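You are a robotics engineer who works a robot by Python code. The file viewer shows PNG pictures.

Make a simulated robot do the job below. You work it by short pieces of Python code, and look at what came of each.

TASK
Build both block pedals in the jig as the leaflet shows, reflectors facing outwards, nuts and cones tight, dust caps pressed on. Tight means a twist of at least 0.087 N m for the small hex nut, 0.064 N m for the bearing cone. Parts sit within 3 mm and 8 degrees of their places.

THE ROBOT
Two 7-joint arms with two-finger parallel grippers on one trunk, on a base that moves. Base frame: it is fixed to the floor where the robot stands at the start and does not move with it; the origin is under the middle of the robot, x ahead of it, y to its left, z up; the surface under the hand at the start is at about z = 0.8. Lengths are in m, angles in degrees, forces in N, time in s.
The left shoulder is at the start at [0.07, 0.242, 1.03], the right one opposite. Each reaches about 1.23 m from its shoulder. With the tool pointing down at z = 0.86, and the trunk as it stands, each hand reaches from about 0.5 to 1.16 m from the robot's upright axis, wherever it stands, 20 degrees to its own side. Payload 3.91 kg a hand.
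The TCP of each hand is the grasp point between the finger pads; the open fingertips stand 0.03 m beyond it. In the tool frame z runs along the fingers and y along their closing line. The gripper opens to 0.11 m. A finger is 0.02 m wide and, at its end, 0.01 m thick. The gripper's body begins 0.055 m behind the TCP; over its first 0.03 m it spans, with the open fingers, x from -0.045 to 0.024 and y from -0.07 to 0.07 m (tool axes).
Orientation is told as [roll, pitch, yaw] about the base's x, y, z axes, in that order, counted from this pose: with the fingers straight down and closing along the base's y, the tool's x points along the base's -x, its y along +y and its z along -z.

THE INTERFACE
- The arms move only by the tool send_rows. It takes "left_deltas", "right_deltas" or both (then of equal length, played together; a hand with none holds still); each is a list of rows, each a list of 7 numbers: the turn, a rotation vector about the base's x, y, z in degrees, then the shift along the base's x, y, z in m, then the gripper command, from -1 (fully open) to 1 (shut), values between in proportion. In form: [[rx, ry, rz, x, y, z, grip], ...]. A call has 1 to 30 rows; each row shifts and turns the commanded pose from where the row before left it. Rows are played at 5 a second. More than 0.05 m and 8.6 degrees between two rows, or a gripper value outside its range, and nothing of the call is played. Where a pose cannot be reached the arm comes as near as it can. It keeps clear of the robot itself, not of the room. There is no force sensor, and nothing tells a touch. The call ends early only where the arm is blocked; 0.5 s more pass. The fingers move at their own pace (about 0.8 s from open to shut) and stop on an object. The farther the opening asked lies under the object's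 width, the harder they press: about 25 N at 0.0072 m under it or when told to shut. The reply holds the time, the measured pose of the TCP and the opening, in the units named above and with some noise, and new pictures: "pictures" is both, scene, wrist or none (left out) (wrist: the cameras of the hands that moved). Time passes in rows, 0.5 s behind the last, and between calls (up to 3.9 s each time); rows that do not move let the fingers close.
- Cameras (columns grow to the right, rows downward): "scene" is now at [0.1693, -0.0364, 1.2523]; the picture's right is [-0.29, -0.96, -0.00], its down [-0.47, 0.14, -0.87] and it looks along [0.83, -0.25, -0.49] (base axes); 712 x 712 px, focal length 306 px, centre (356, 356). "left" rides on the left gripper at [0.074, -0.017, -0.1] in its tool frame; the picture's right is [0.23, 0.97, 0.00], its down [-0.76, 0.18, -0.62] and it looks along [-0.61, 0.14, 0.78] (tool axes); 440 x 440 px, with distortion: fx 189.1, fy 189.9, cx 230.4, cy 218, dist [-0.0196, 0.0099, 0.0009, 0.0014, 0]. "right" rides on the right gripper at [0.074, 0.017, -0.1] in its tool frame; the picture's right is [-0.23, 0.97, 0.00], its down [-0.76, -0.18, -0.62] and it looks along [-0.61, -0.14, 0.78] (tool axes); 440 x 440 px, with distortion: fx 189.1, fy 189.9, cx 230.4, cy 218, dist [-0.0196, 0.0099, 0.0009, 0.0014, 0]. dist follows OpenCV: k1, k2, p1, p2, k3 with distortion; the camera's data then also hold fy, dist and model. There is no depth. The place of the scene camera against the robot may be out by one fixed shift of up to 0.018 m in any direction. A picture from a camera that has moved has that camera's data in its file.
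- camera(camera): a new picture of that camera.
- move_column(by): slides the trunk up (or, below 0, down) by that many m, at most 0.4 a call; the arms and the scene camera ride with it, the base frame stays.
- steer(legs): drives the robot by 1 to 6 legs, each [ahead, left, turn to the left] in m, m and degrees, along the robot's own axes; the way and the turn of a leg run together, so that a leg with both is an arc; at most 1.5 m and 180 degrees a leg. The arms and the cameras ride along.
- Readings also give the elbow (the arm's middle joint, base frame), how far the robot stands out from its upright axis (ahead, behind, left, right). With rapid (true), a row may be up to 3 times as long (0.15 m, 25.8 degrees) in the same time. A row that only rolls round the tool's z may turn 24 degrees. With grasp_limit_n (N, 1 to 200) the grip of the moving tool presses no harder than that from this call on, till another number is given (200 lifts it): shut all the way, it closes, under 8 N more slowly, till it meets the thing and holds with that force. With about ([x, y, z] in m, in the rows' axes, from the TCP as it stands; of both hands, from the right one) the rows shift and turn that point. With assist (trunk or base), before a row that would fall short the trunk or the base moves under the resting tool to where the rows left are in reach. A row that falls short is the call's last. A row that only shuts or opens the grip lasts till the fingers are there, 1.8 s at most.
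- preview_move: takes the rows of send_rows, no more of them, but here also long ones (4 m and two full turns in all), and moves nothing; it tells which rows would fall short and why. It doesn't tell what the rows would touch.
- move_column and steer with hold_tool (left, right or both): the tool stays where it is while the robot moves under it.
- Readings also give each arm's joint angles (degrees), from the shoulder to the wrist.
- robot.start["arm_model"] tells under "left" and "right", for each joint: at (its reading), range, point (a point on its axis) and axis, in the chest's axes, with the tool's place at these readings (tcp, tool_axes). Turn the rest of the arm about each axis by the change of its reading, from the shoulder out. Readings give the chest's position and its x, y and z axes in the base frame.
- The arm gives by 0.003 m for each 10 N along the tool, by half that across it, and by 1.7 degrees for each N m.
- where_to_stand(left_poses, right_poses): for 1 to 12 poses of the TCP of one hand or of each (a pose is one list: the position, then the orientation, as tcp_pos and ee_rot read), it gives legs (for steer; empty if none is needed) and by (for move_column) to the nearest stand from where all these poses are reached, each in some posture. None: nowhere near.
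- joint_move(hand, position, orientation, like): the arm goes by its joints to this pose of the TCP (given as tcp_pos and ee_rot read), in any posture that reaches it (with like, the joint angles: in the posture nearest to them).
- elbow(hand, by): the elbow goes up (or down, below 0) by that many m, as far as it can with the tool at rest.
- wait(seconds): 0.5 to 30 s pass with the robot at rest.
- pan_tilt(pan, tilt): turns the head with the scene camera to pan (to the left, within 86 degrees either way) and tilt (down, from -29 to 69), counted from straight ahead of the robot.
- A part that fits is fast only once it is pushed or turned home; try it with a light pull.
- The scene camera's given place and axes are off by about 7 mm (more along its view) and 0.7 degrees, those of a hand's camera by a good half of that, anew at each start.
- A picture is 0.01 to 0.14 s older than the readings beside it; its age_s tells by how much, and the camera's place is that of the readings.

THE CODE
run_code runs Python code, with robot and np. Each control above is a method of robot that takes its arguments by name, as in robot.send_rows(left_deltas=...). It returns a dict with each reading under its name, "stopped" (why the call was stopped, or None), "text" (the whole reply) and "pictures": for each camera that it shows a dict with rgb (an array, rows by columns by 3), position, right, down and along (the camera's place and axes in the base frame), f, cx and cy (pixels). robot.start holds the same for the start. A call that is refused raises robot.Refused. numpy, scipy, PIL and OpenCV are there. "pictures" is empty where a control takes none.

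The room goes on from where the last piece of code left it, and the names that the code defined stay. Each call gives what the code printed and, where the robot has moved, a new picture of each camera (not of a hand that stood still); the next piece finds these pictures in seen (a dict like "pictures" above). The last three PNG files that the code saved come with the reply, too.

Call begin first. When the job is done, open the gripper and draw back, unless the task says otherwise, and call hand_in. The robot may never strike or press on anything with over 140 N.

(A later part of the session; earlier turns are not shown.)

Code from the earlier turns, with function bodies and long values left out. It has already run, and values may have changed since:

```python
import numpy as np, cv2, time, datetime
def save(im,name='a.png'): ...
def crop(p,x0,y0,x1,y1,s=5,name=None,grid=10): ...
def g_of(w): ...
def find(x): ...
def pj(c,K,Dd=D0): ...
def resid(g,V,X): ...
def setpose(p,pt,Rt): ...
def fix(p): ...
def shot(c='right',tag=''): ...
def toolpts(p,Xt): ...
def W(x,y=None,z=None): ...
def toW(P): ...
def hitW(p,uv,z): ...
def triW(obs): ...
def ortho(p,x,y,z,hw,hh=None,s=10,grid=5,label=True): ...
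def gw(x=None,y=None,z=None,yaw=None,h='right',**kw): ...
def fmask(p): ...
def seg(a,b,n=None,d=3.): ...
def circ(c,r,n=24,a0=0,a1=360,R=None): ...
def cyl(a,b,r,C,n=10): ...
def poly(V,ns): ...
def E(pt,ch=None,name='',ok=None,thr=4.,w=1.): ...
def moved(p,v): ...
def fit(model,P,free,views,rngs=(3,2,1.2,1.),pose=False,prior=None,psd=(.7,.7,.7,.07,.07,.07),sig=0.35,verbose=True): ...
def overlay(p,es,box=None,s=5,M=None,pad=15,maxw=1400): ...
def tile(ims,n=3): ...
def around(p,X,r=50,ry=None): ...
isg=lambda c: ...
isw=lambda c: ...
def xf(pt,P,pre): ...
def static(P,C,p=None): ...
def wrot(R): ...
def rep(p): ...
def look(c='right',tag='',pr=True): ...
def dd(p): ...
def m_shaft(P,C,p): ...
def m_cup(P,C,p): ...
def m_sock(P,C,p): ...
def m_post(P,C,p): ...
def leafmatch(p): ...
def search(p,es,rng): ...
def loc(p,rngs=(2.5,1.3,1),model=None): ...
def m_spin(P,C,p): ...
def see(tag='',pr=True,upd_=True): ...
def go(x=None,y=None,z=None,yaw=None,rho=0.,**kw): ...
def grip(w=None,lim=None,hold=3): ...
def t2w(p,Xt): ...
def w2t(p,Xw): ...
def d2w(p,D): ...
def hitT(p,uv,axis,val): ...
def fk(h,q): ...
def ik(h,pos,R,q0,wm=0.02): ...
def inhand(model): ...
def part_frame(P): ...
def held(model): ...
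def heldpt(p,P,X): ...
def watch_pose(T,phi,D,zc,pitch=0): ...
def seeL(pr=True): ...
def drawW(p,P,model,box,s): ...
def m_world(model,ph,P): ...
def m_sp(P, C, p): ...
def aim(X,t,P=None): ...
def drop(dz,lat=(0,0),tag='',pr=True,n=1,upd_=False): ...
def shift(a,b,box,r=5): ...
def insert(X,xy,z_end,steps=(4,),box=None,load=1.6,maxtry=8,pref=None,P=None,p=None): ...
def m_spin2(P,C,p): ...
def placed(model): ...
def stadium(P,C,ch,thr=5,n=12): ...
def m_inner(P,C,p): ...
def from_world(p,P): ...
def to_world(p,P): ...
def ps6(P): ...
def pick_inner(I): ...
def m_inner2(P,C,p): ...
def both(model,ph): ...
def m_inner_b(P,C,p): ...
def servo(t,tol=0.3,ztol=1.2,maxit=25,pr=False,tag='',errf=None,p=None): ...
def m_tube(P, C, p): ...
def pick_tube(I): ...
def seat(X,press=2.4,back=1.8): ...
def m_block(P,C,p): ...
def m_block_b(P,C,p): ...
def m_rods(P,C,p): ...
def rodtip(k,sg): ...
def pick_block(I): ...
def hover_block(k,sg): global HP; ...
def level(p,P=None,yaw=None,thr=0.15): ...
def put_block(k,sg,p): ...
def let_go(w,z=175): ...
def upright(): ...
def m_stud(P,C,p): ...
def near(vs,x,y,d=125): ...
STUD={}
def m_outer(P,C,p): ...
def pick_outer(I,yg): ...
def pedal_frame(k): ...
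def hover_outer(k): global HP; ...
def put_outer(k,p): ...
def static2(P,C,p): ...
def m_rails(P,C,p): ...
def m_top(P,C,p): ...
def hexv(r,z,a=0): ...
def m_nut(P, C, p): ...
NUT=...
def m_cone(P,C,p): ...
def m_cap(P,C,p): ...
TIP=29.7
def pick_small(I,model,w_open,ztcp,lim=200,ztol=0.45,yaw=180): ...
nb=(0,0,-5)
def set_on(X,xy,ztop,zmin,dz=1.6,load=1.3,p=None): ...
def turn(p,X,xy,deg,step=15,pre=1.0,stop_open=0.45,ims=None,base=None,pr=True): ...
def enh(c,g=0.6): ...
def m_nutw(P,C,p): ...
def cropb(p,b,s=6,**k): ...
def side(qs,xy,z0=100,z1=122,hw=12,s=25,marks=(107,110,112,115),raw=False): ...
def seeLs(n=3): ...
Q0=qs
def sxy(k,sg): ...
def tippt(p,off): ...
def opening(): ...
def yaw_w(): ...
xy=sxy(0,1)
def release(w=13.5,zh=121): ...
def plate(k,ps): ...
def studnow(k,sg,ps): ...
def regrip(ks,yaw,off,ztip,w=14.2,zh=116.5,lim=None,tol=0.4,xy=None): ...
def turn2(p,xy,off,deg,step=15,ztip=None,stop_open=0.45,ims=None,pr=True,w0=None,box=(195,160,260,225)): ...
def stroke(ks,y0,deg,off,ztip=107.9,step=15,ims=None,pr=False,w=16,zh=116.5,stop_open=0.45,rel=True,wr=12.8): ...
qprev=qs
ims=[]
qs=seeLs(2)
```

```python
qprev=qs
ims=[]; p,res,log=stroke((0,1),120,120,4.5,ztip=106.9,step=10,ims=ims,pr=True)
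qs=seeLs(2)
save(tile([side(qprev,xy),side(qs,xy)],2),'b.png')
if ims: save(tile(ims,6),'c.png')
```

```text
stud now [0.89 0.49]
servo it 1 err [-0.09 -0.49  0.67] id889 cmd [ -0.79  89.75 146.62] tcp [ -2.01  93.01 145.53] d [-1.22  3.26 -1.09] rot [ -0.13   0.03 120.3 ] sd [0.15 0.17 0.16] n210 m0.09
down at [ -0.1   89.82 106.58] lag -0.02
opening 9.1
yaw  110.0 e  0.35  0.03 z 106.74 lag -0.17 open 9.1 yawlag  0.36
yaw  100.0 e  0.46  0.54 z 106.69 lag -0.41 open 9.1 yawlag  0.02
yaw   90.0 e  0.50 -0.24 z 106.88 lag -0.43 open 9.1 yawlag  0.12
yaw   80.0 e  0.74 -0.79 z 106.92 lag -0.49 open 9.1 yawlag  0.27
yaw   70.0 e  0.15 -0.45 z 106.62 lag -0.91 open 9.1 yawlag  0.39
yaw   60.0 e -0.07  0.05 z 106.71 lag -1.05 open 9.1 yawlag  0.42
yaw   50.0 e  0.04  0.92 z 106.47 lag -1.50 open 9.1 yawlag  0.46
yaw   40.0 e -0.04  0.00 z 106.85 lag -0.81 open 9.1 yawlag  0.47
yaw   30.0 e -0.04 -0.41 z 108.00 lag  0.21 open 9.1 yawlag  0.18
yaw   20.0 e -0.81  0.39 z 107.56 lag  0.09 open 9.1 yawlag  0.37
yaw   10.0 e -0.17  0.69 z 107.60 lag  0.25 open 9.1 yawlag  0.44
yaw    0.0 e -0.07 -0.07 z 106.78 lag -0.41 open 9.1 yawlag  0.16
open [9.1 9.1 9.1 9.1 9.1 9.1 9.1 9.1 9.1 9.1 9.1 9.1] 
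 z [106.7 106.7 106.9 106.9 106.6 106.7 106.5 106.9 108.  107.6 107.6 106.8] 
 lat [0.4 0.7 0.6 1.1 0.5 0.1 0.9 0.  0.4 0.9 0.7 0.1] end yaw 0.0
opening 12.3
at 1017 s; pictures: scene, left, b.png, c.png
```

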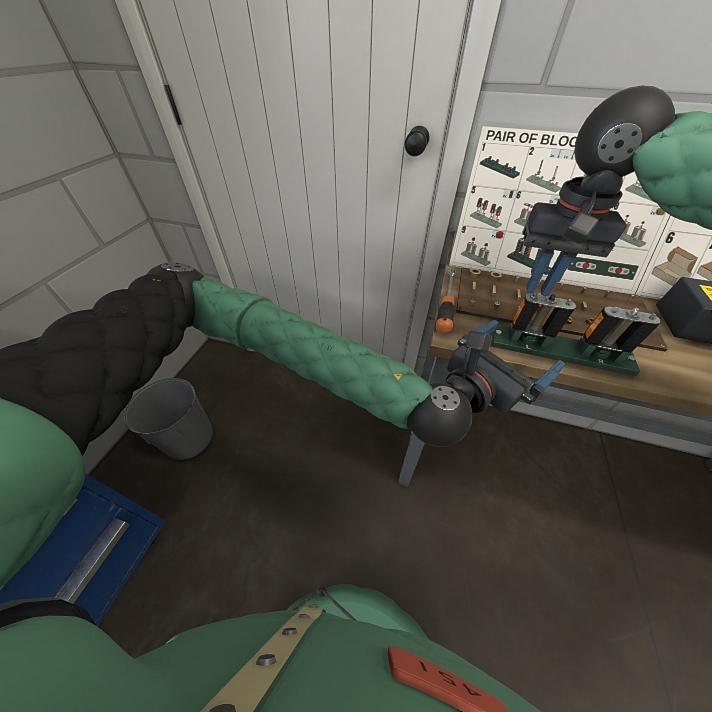

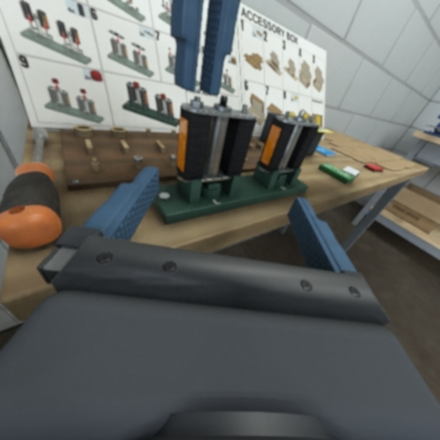

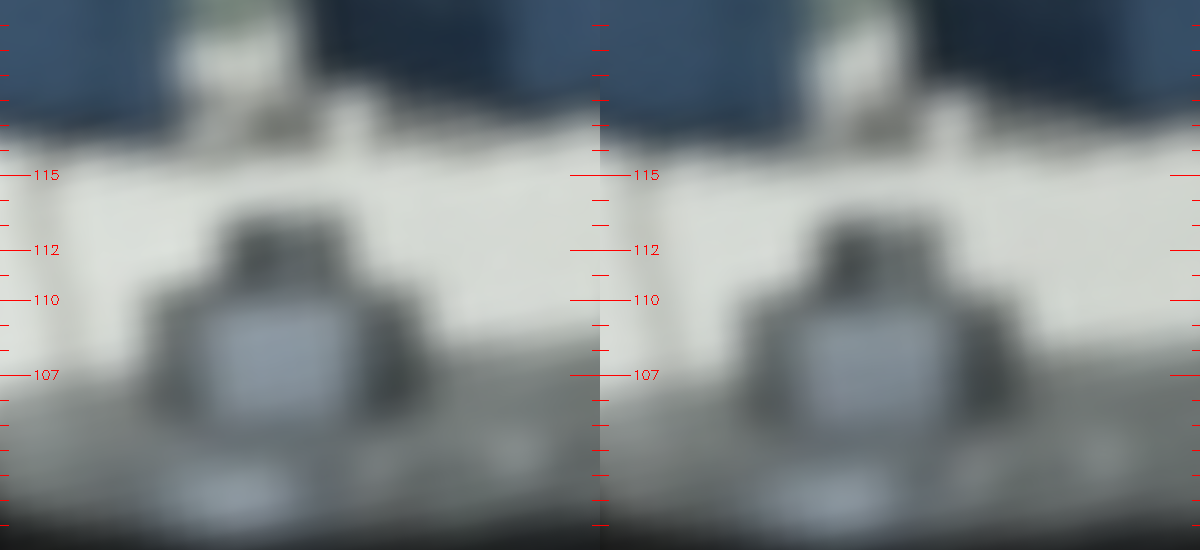

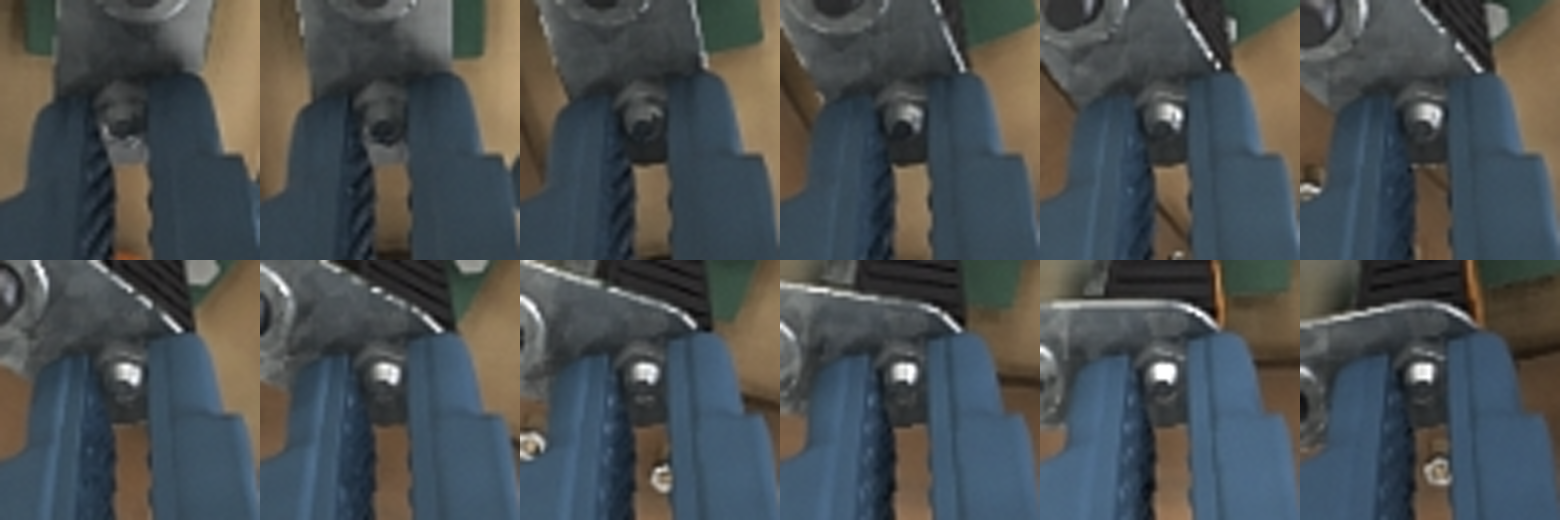

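```python
A=side(Q0,xy,z0=94,z1=120,hw=22,s=20); B=side(qs,xy,z0=94,z1=120,hw=22,s=20)
def st(im): 
    im=im.astype(float); return np.clip((im-60)*255/(200-60),0,255).astype(np.uint8)
save(tile([st(A),st(B)],2),'b.png')
p=see()
save(enh(cropb(p,[185,150,265,215],14,grid=0),.7),'c.png')
```

```text
id908 cmd [  5.05  85.12 148.31] tcp [  3.7   88.49 146.67] d [-1.36  3.37 -1.64] rot [0.02 0.02 0.19] sd [0.13 0.12 0.16] n319 m0.11
at 1017 s; pictures: b.png, c.png
```

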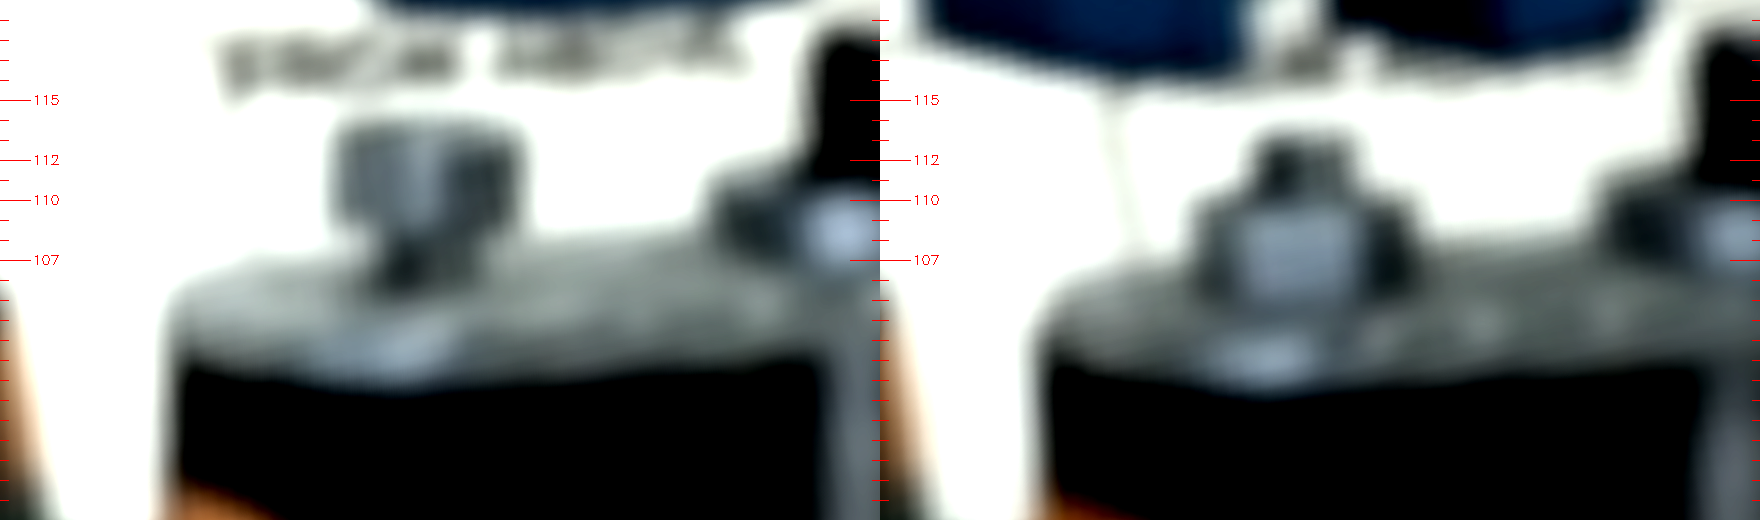

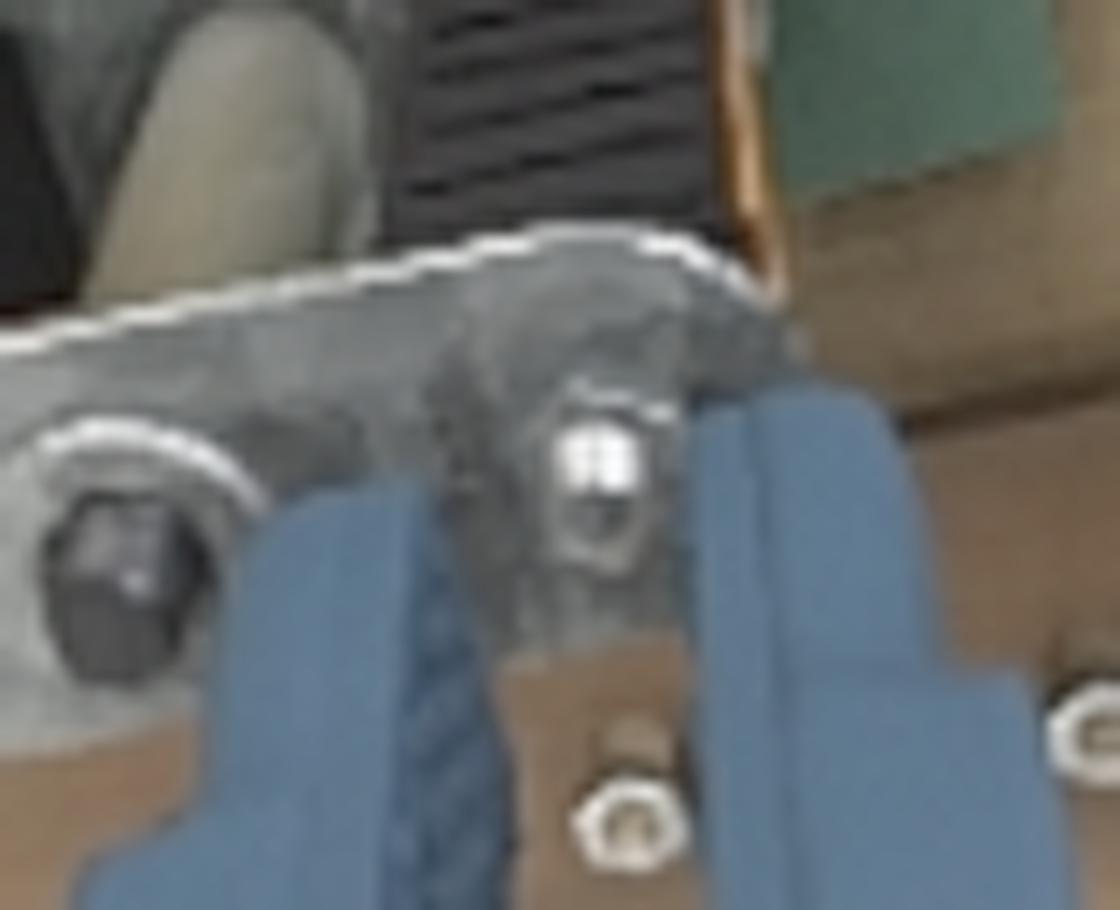

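```python
def stroke(ks,y0,deg,off,ztip=107.0,step=15,ims=None,pr=False,w=16,zh=116.5,stop_open=0.45,rel=True,wr=12.8):
    xy=np.array(sxy(*ks)); p,ok=regrip(ks,y0,off,ztip+.2,w=w,zh=zh,tol=0.7)
    if not ok: return p,None,None
    zt=min(ztip,tippt(p,off)[2]-0.2)
    p,res,log=turn2(p,xy,off,deg,step=step,ztip=max(zt,106.3),ims=ims,pr=pr,stop_open=stop_open)
    if not pr: print('open',log[:,5].round(1),'\n z',log[:,3].round(1),'\n lat',np.hypot(log[:,1]-xy[0],log[:,2]-xy[1]).round(1),'yawlag',log[:,6].mean().round(2),'end yaw',log[-1,0].round(1))
    if not res and rel: release(wr,zh+1)
    return p,res,log
qprev=qs
ims=[]; p,res,log=stroke((0,1),120,120,4.5,ztip=106.7,step=10,ims=ims,pr=True)
qs=seeLs(2)
save(tile([side(qprev,xy),side(qs,xy)],2),'b.png')
if ims: save(tile(ims,6),'c.png')
```

```text
stud now [0.97 0.12]
servo it 1 err [-0.61 -0.17 -0.57] id910 cmd [ -0.72  89.16 148.43] tcp [ -1.29  92.34 146.77] d [-0.57  3.18 -1.65] rot [  0.08  -0.07 120.26] sd [0.15 0.17 0.16] n208 m0.09
down at [  0.6   87.89 106.15] lag 0.23
opening 9.2
yaw  110.0 e  1.23 -0.13 z 106.32 lag  0.49 open 9.2 yawlag  0.40
yaw  100.0 e  0.38 -0.12 z 106.36 lag  0.46 open 9.2 yawlag  0.54
yaw   90.0 e  0.19 -0.42 z 106.69 lag  0.76 open 9.2 yawlag  0.41
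yaw   80.0 e -0.03 -0.09 z 106.61 lag  0.78 open 9.3 yawlag  0.42
yaw   70.0 e  0.13  0.03 z 106.27 lag  0.53 open 9.3 yawlag  0.56
yaw   60.0 e  0.13  0.84 z 106.17 lag  0.34 open 9.3 yawlag  0.46
yaw   50.0 e -0.07  0.77 z 106.13 lag  0.21 open 9.3 yawlag  0.54
yaw   40.0 e -0.82  0.55 z 106.32 lag  0.28 open 9.3 yawlag  0.55
yaw   30.0 e  0.32  0.19 z 106.52 lag  0.44 open 9.3 yawlag  0.57
yaw   20.0 e -0.06  0.26 z 106.56 lag  0.52 open 9.3 yawlag  0.66
yaw   10.0 e -0.64  0.02 z 106.75 lag  0.75 open 9.9 yawlag  0.47
RESISTS
at 1034 s; pictures: scene, right, left, b.png, c.png
```

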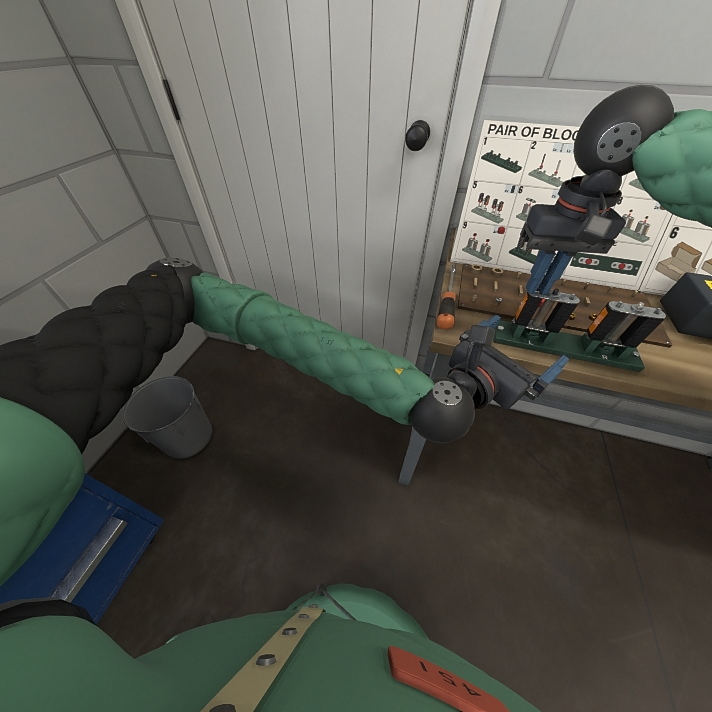

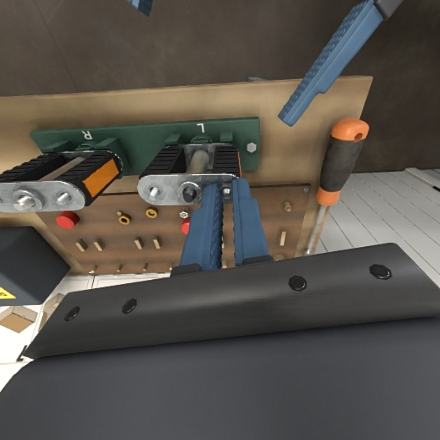

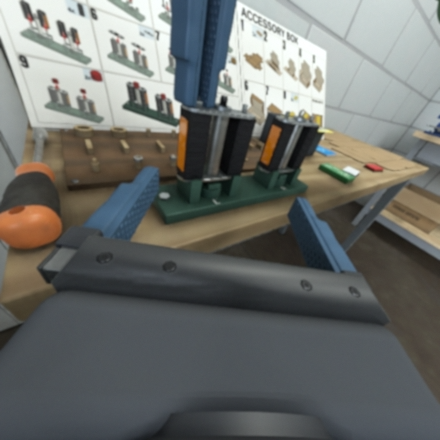

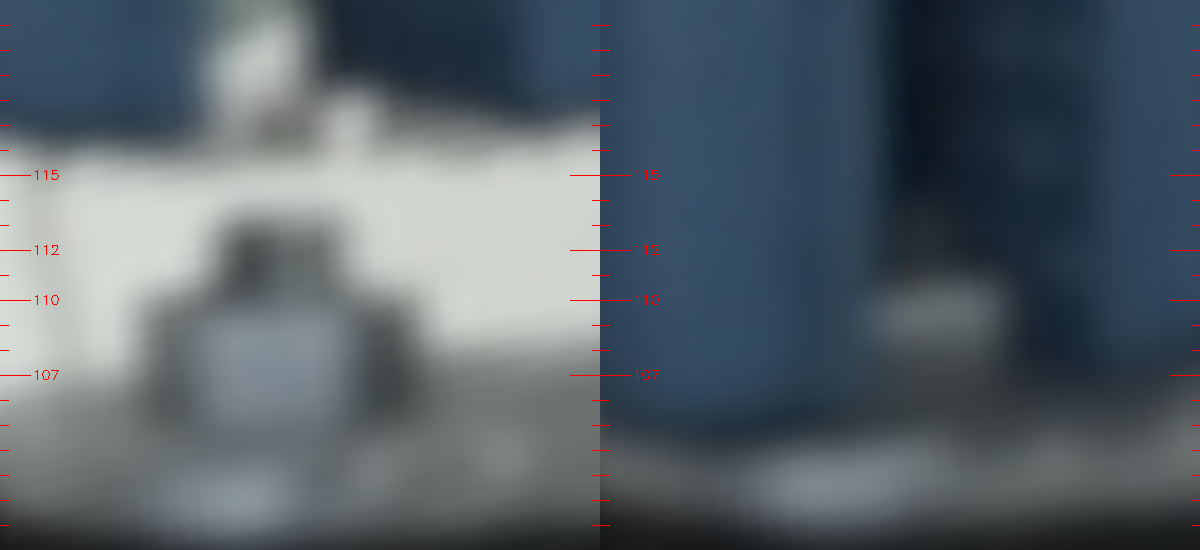

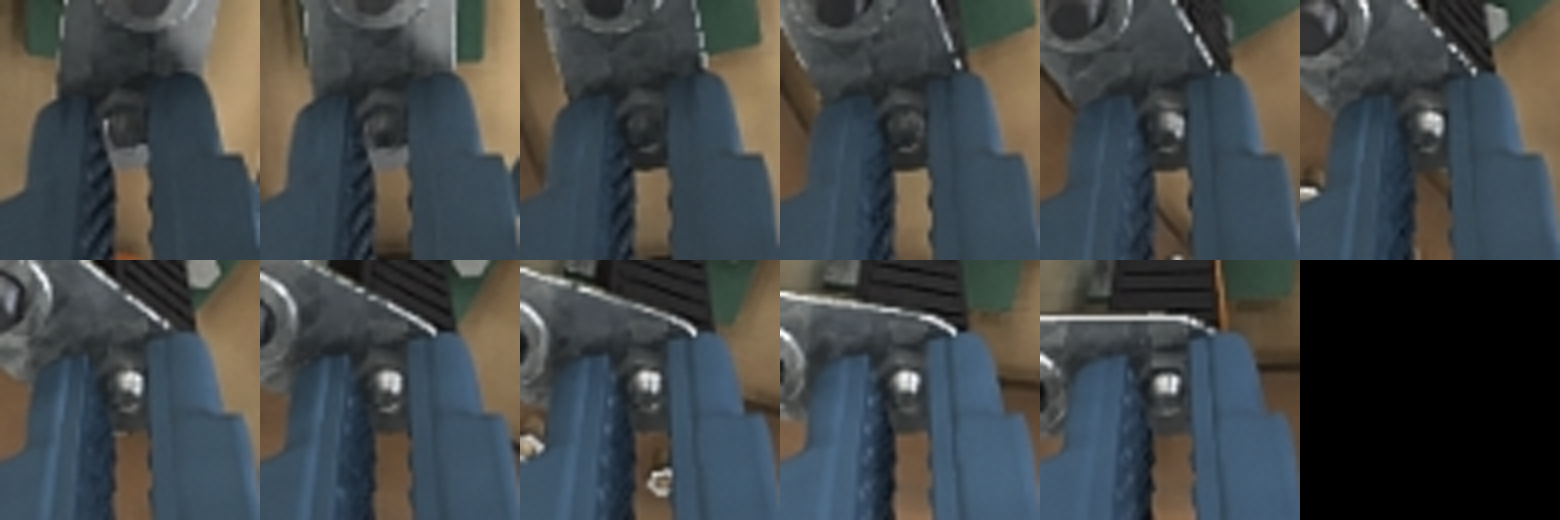

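```python
p,res,log=turn2(p,xy,4.5,5,step=5,ztip=106.5,w0=9.25)
release(13.5,122); qs=seeLs(3); p=see(); print(ps6(plate(0,[p])))
save(tile([side(qprev,xy),side(qs,xy)],2),'b.png')
```

```text
yaw    5.0 e -0.68 -0.23 z 106.86 lag  0.95 open 10.2 yawlag  0.66
RESISTS
opening 13.2
id932 cmd [  4.56  85.12 153.38] tcp [  4.82  89.68 151.66] d [ 0.27  4.56 -1.72] rot [-0.03  0.13  5.07] sd [0.14 0.13 0.16] n337 m0.12
[ -0.13  61.87 105.82  -0.1   -0.23  -1.61]
at 1037 s; pictures: scene, right, left, b.png
```

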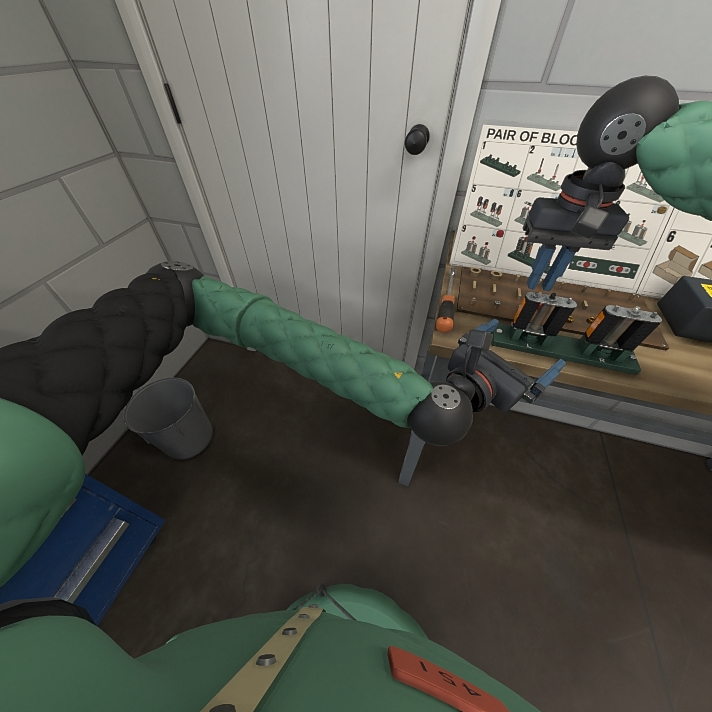

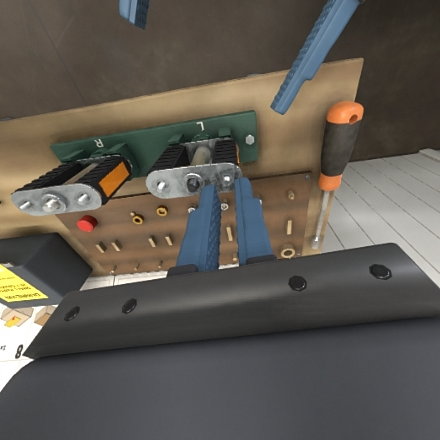

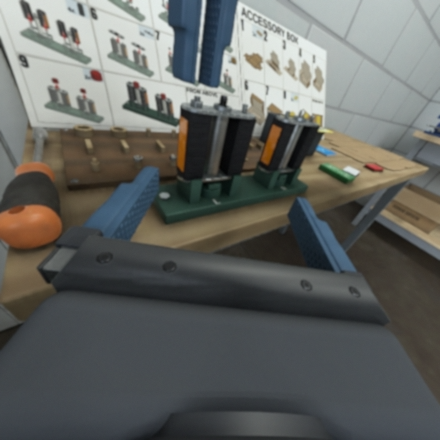

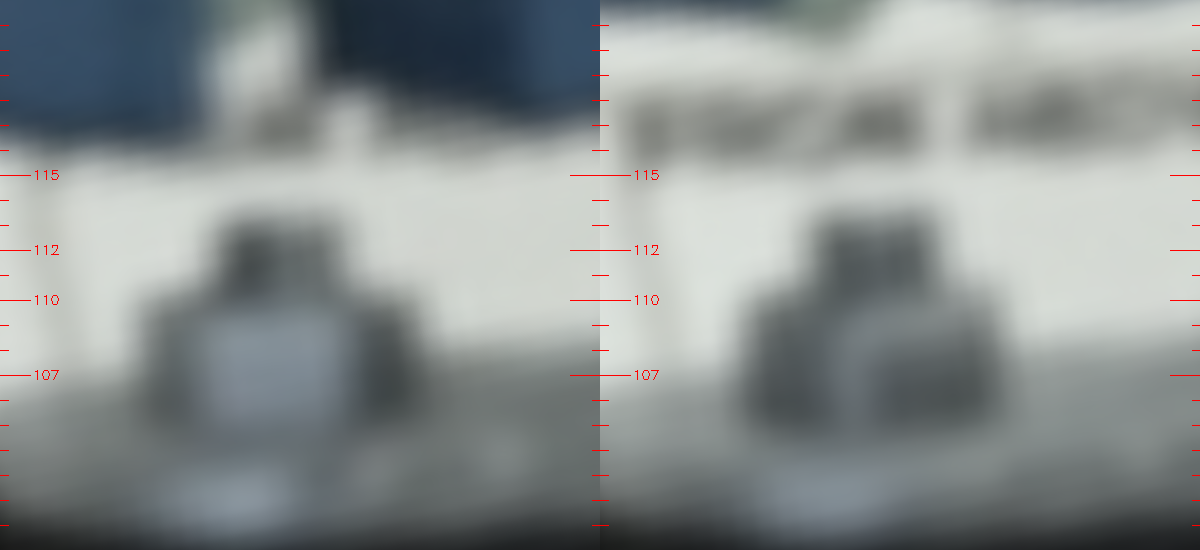

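```python
def survey(ks,yaws=(60,180),zt=124,show_=True):
    xy=np.array(sxy(*ks)); vs=[]
    for yw in yaws:
        t=xy+6*np.array([np.cos(np.radians(yw)),np.sin(np.radians(yw))])
        go(t[0],t[1],zt+TIP,yw,grip=g_of(0.03),hold=2); vs.append(see())
    S=dict(STUD[ks]); S['zb']=105.3 if ks[1] else 109.7
    for v in vs: fit(m_stud,dict(S),['x','y'],[v],rngs=(2,1.2,1))
    S=fit(m_stud,S,['x','y','t'],vs,rngs=(2,1.2,1))
    print('by plate',[np.round(studnow(*ks,[v]),2) for v in vs])
    if show_: save(tile([overlay(v,m_stud(S,toW(v['position']),v),around(v,(S['x'],S['y'],110),22),16) for v in vs],len(vs)),'s.png')
    return S
go(z=128+TIP,hold=0)
S=survey((0,-1))
```

```text
id933 cmd [  3.43  35.54 155.4 ] tcp [  3.42  39.32 153.49] d [-0.01  3.78 -1.91] rot [ 0.27  0.01 60.43] sd [0.11 0.14 0.14] n311 m0.11
id934 cmd [ -5.61  30.51 155.48] tcp [ -4.33  33.44 154.82] d [ 1.29  2.93 -0.66] rot [   0.05   -0.11 -179.71] sd [0.17 0.22 0.12] n205 m0.18
x=-0.36(0.10) y=34.89(0.11) | n [26] med 0.17
x=-0.59(0.14) y=35.66(0.09) | n [27] med 0.13
x=-0.16(0.08) y=35.37(0.08) t=113.10(0.24) | n [28, 28] med 0.29
by plate [array([-0.74, 34.83]), array([-0.48, 35.  ])]
at 1043 s; pictures: scene, right, left, s.png
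```

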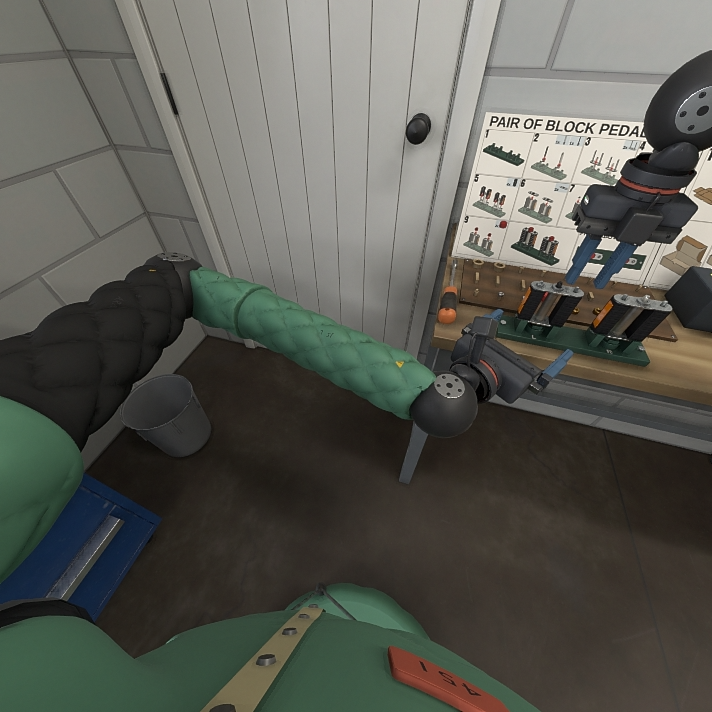

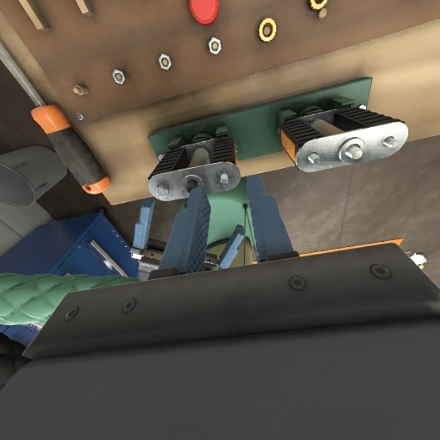

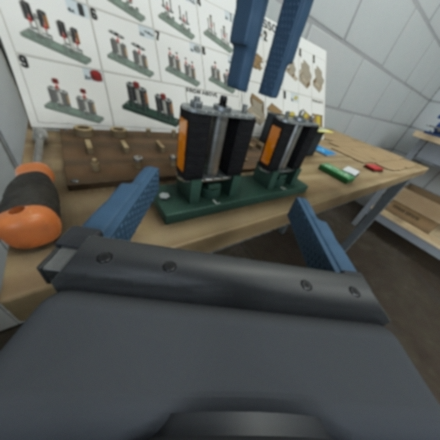

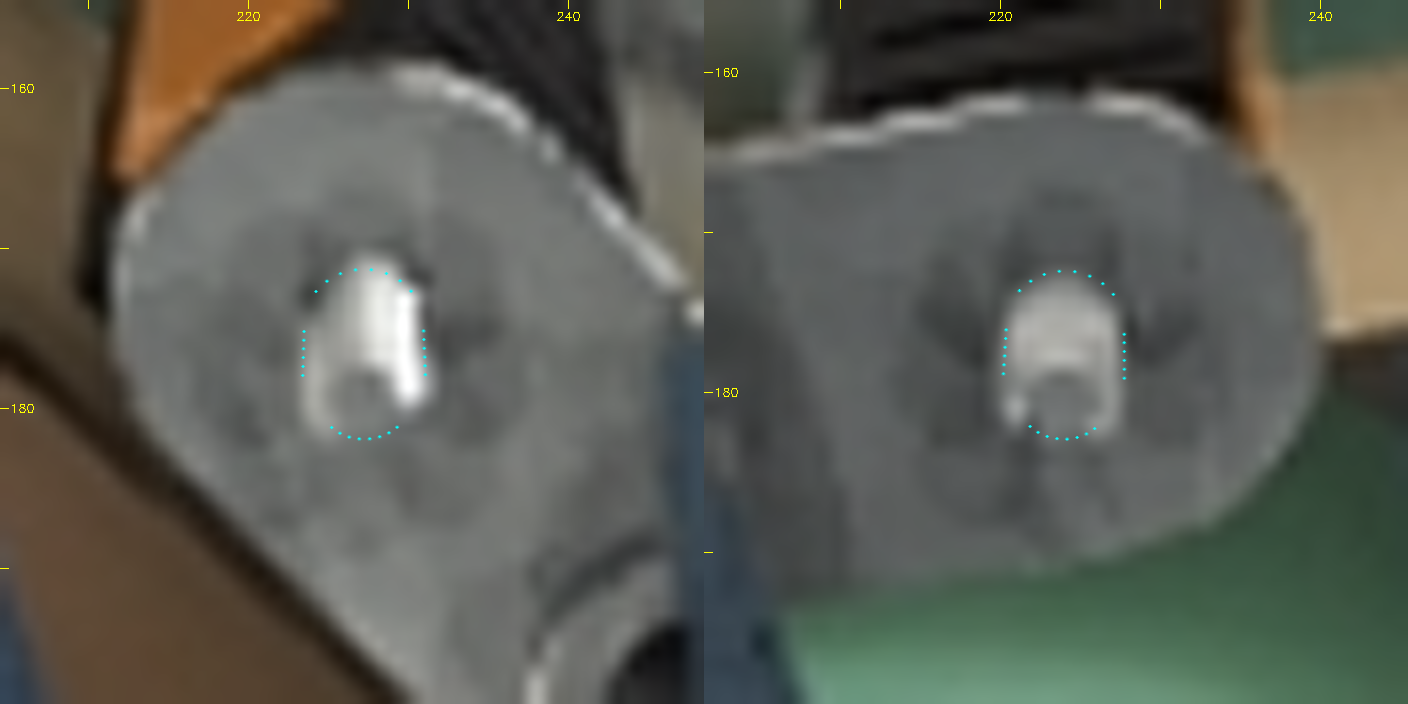

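```python
def pick_nut(I,off,w_open=19,ztcp=18+0.6+TIP):
    tx=lambda I:I['x']-off
    go(z=165,hold=0); go(tx(I),I['y'],165,180,grip=g_of(w_open/1000),hold=0); go(z=ztcp+22,step=0.015); p=servo((tx(I),I['y']-.3,ztcp+20),1.0,1.5)
    I=fit(placed(m_nut),dict(I),['x','y','rz'],[p],rngs=(1.5,1))
    go(z=ztcp+3,step=0.005); p=servo((tx(I),I['y']-.3,ztcp),0.6,0.5,maxit=30)
    grip(None,200); p1=see(); H=from_world(p1,I); print('from pick',ps6(H))
    go(z=ztcp+22,step=0.002); p2=see(); print(opening())
    H.update(y=-0.35,rx=0,ry=0,rz=180)
    save(tile([crop(p,195,150,260,225,7),crop(p1,195,150,260,225,7),overlay(p2,held(m_nut)(H,None,p2) if False else held(m_nut)(H,toW(p2['position']),p2),[195,150,260,225],7)]),'k.png')
    return H,p2
```

```text
at 1043 s; pictures: none, as the robot has not moved
```

```python
HP,p=pick_nut(NUT[1],-4.5)
```

```text
servo it 0 err [-0.62  0.58 -0.99] id935 cmd [ 89.11 116.33  71.63] tcp [ 90.18 119.04  69.29] d [ 1.08  2.71 -2.34] rot [  -0.1    -0.05 -179.87] sd [0.09 0.08 0.09] n180 m0.18
x=85.04(0.09) y=119.96(0.09) rz=0.58(2.93) | n [38] med 0.08
servo it 4 err [ 0.03  0.4  -0.04] id940 cmd [ 88.37 117.39  48.06] tcp [ 89.51 119.27  48.34] d [1.14 1.88 0.29] rot [   0.02   -0.07 -179.87] sd [0.07 0.06 0.08] n172 m0.20
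opening 9.0
id941 cmd [ 88.37 117.39  48.06] tcp [ 89.24 119.    48.75] d [0.87 1.61 0.69] rot [  -0.08   -0.15 -179.82] sd [0.07 0.07 0.08] n165 m0.19
from pick [   4.12   -0.94  -25.93   -0.24    0.13 -179.6 ]
id942 cmd [ 88.37 117.39  70.08] tcp [ 89.32 120.44  68.7 ] d [ 0.95  3.05 -1.38] rot [  -0.11   -0.14 -179.82] sd [0.08 0.09 0.09] n169 m0.17
9.0
at 1054 s; pictures: scene, right, k.png
```

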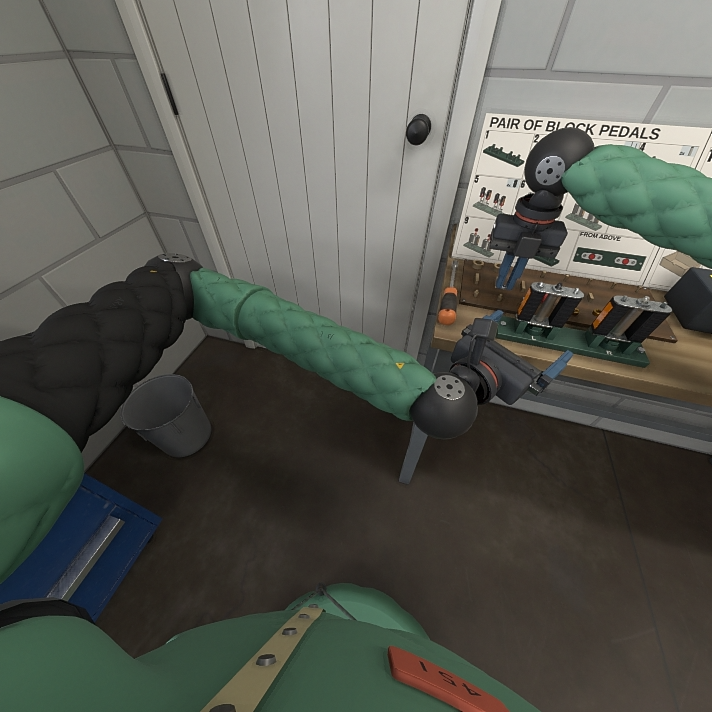

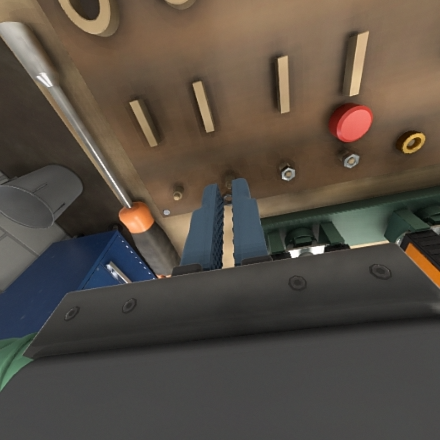

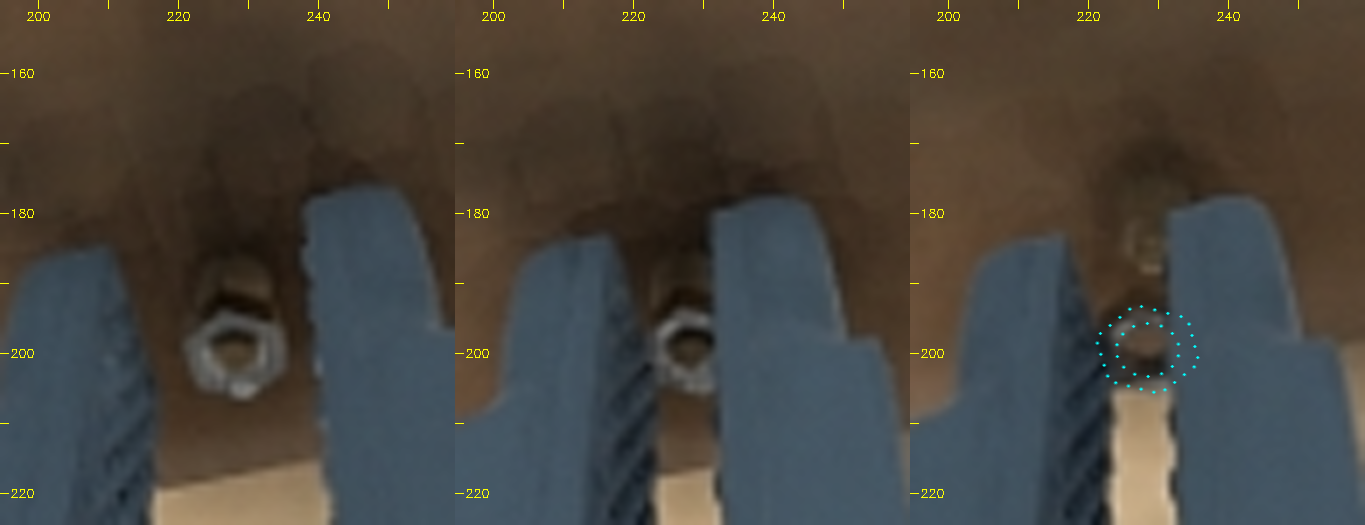

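```python
def to_stud(xy,X,zh=119,yaw=180):
    go(z=160,hold=0); off=-HP['x']
    go(xy[0]+off*np.cos(np.radians(yaw)),xy[1]+off*np.sin(np.radians(yaw)),160,yaw,hold=0)
    go(z=zh-HP['z']-X[2],step=0.008); return see()
xy=np.array([-0.4,35.45])
p=to_stud(xy,nb); print(studnow(0,-1,[p]))
p=set_on(nb,xy,113.5,108.3,p=p)
q=seeL(False)
save(tile([cropb(p,[195,160,260,225],8),side(q,xy,hw=15,s=20)],2))
```

```text
id943 cmd [  2.72  33.05 150.35] tcp [  4.49  36.19 149.4 ] d [ 1.77  3.13 -0.95] rot [  -0.07   -0.23 -179.84] sd [0.16 0.2  0.11] n209 m0.16
[-0.2914 35.0213]
servo it 5 err [ 0.21 -0.19  0.25] id948 cmd [  1.9   32.04 146.67] tcp [  3.63  35.28 145.86] d [ 1.73  3.24 -0.81] rot [  -0.04   -0.22 -179.81] sd [0.15 0.2  0.1 ] n196 m0.14
   at [ -0.61  35.64 114.95] lag -0.25 open 0.009
   at [ -0.5   34.35 112.93] lag 0.93 open 0.009
   at [ -0.79  35.24 111.05] lag 0.65 open 0.009
   at [ -0.58  34.94 109.26] lag 0.46 open 0.009
   at [ -0.44  35.17 109.32] lag 2.12 open 0.009
at 1063 s; pictures: scene, right, left, a.png
```

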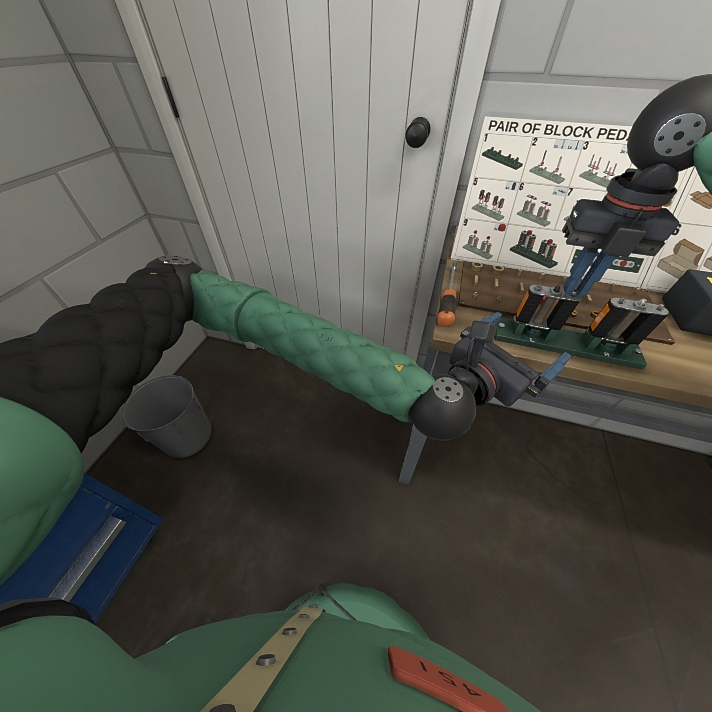

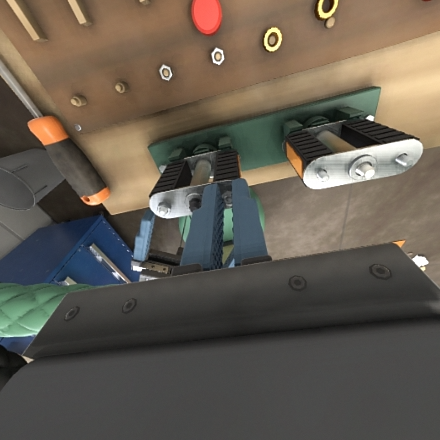

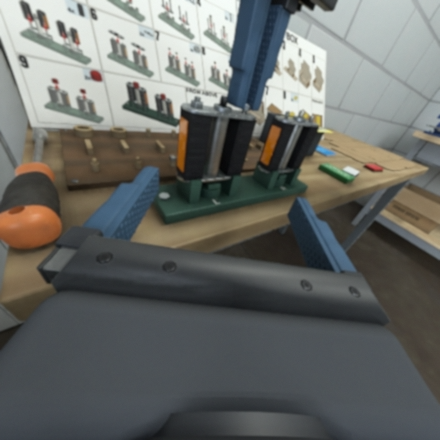

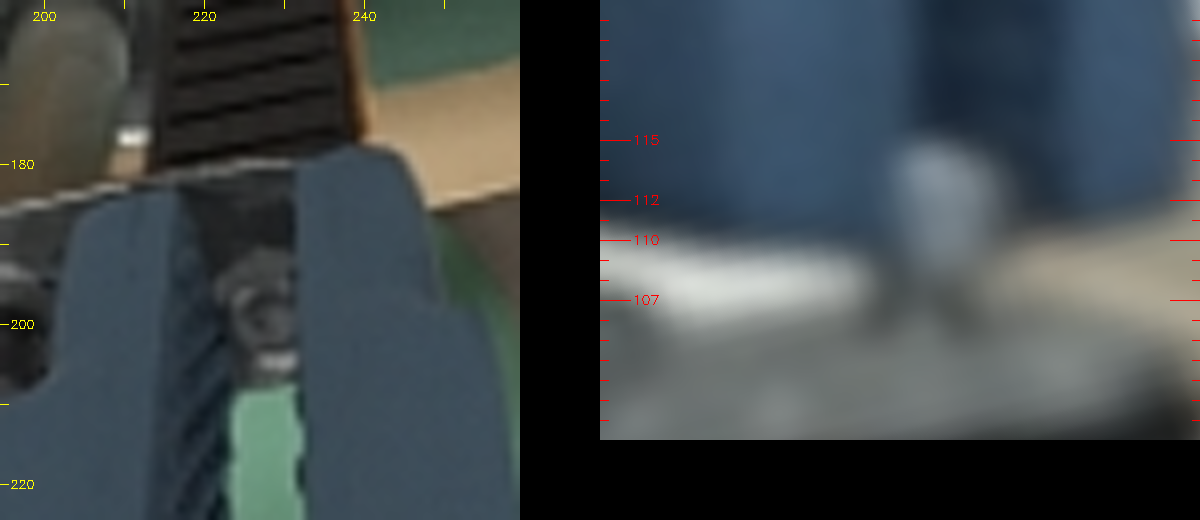

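```python
STUD[(0,-1)].update(x=-0.1,y=35.0)
ks=(0,-1); xy=np.array(sxy(*ks)); off=-HP['x']; ims=[]
p,res,log=turn2(p,xy,off,180,step=15,ztip=tippt(p,off)[2]-0.5,ims=ims,w0=9.3)
if not res: release(12.8,118)
qs=seeLs(2); Q1=qs
save(tile([side(qs,xy),tile(ims,4)[::2,::2]],2),'b.png')
```

```text
yaw  165.0 e -0.26  0.03 z 110.25 lag  1.53 open 9.0 yawlag  0.30
yaw  150.0 e  0.53  0.15 z 110.17 lag  1.13 open 9.4 yawlag  0.30
yaw  135.0 e -0.43  0.52 z 109.85 lag  0.87 open 9.4 yawlag  0.49
yaw  120.0 e  0.20 -0.25 z 109.90 lag  0.84 open 9.4 yawlag  0.31
yaw  105.0 e -0.24  0.13 z 109.82 lag  0.72 open 9.4 yawlag  0.39
yaw   90.0 e -0.53  0.09 z 109.66 lag  0.45 open 9.4 yawlag  0.33
yaw   75.0 e  0.09 -0.09 z 109.67 lag  0.31 open 9.4 yawlag  0.36
yaw   60.0 e -0.06 -0.00 z 109.67 lag  0.18 open 9.4 yawlag  0.29
yaw   45.0 e -0.18  0.26 z 109.96 lag  0.32 open 9.4 yawlag  0.38
yaw   30.0 e -0.18 -0.55 z 109.72 lag  0.04 open 9.4 yawlag  0.38
yaw   15.0 e -0.19 -0.99 z 109.66 lag -0.14 open 9.4 yawlag  0.27
yaw    0.0 e -0.02 -0.25 z 109.78 lag -0.18 open 9.4 yawlag  0.29
opening 13.3
at 1074 s; pictures: scene, right, left, b.png
```

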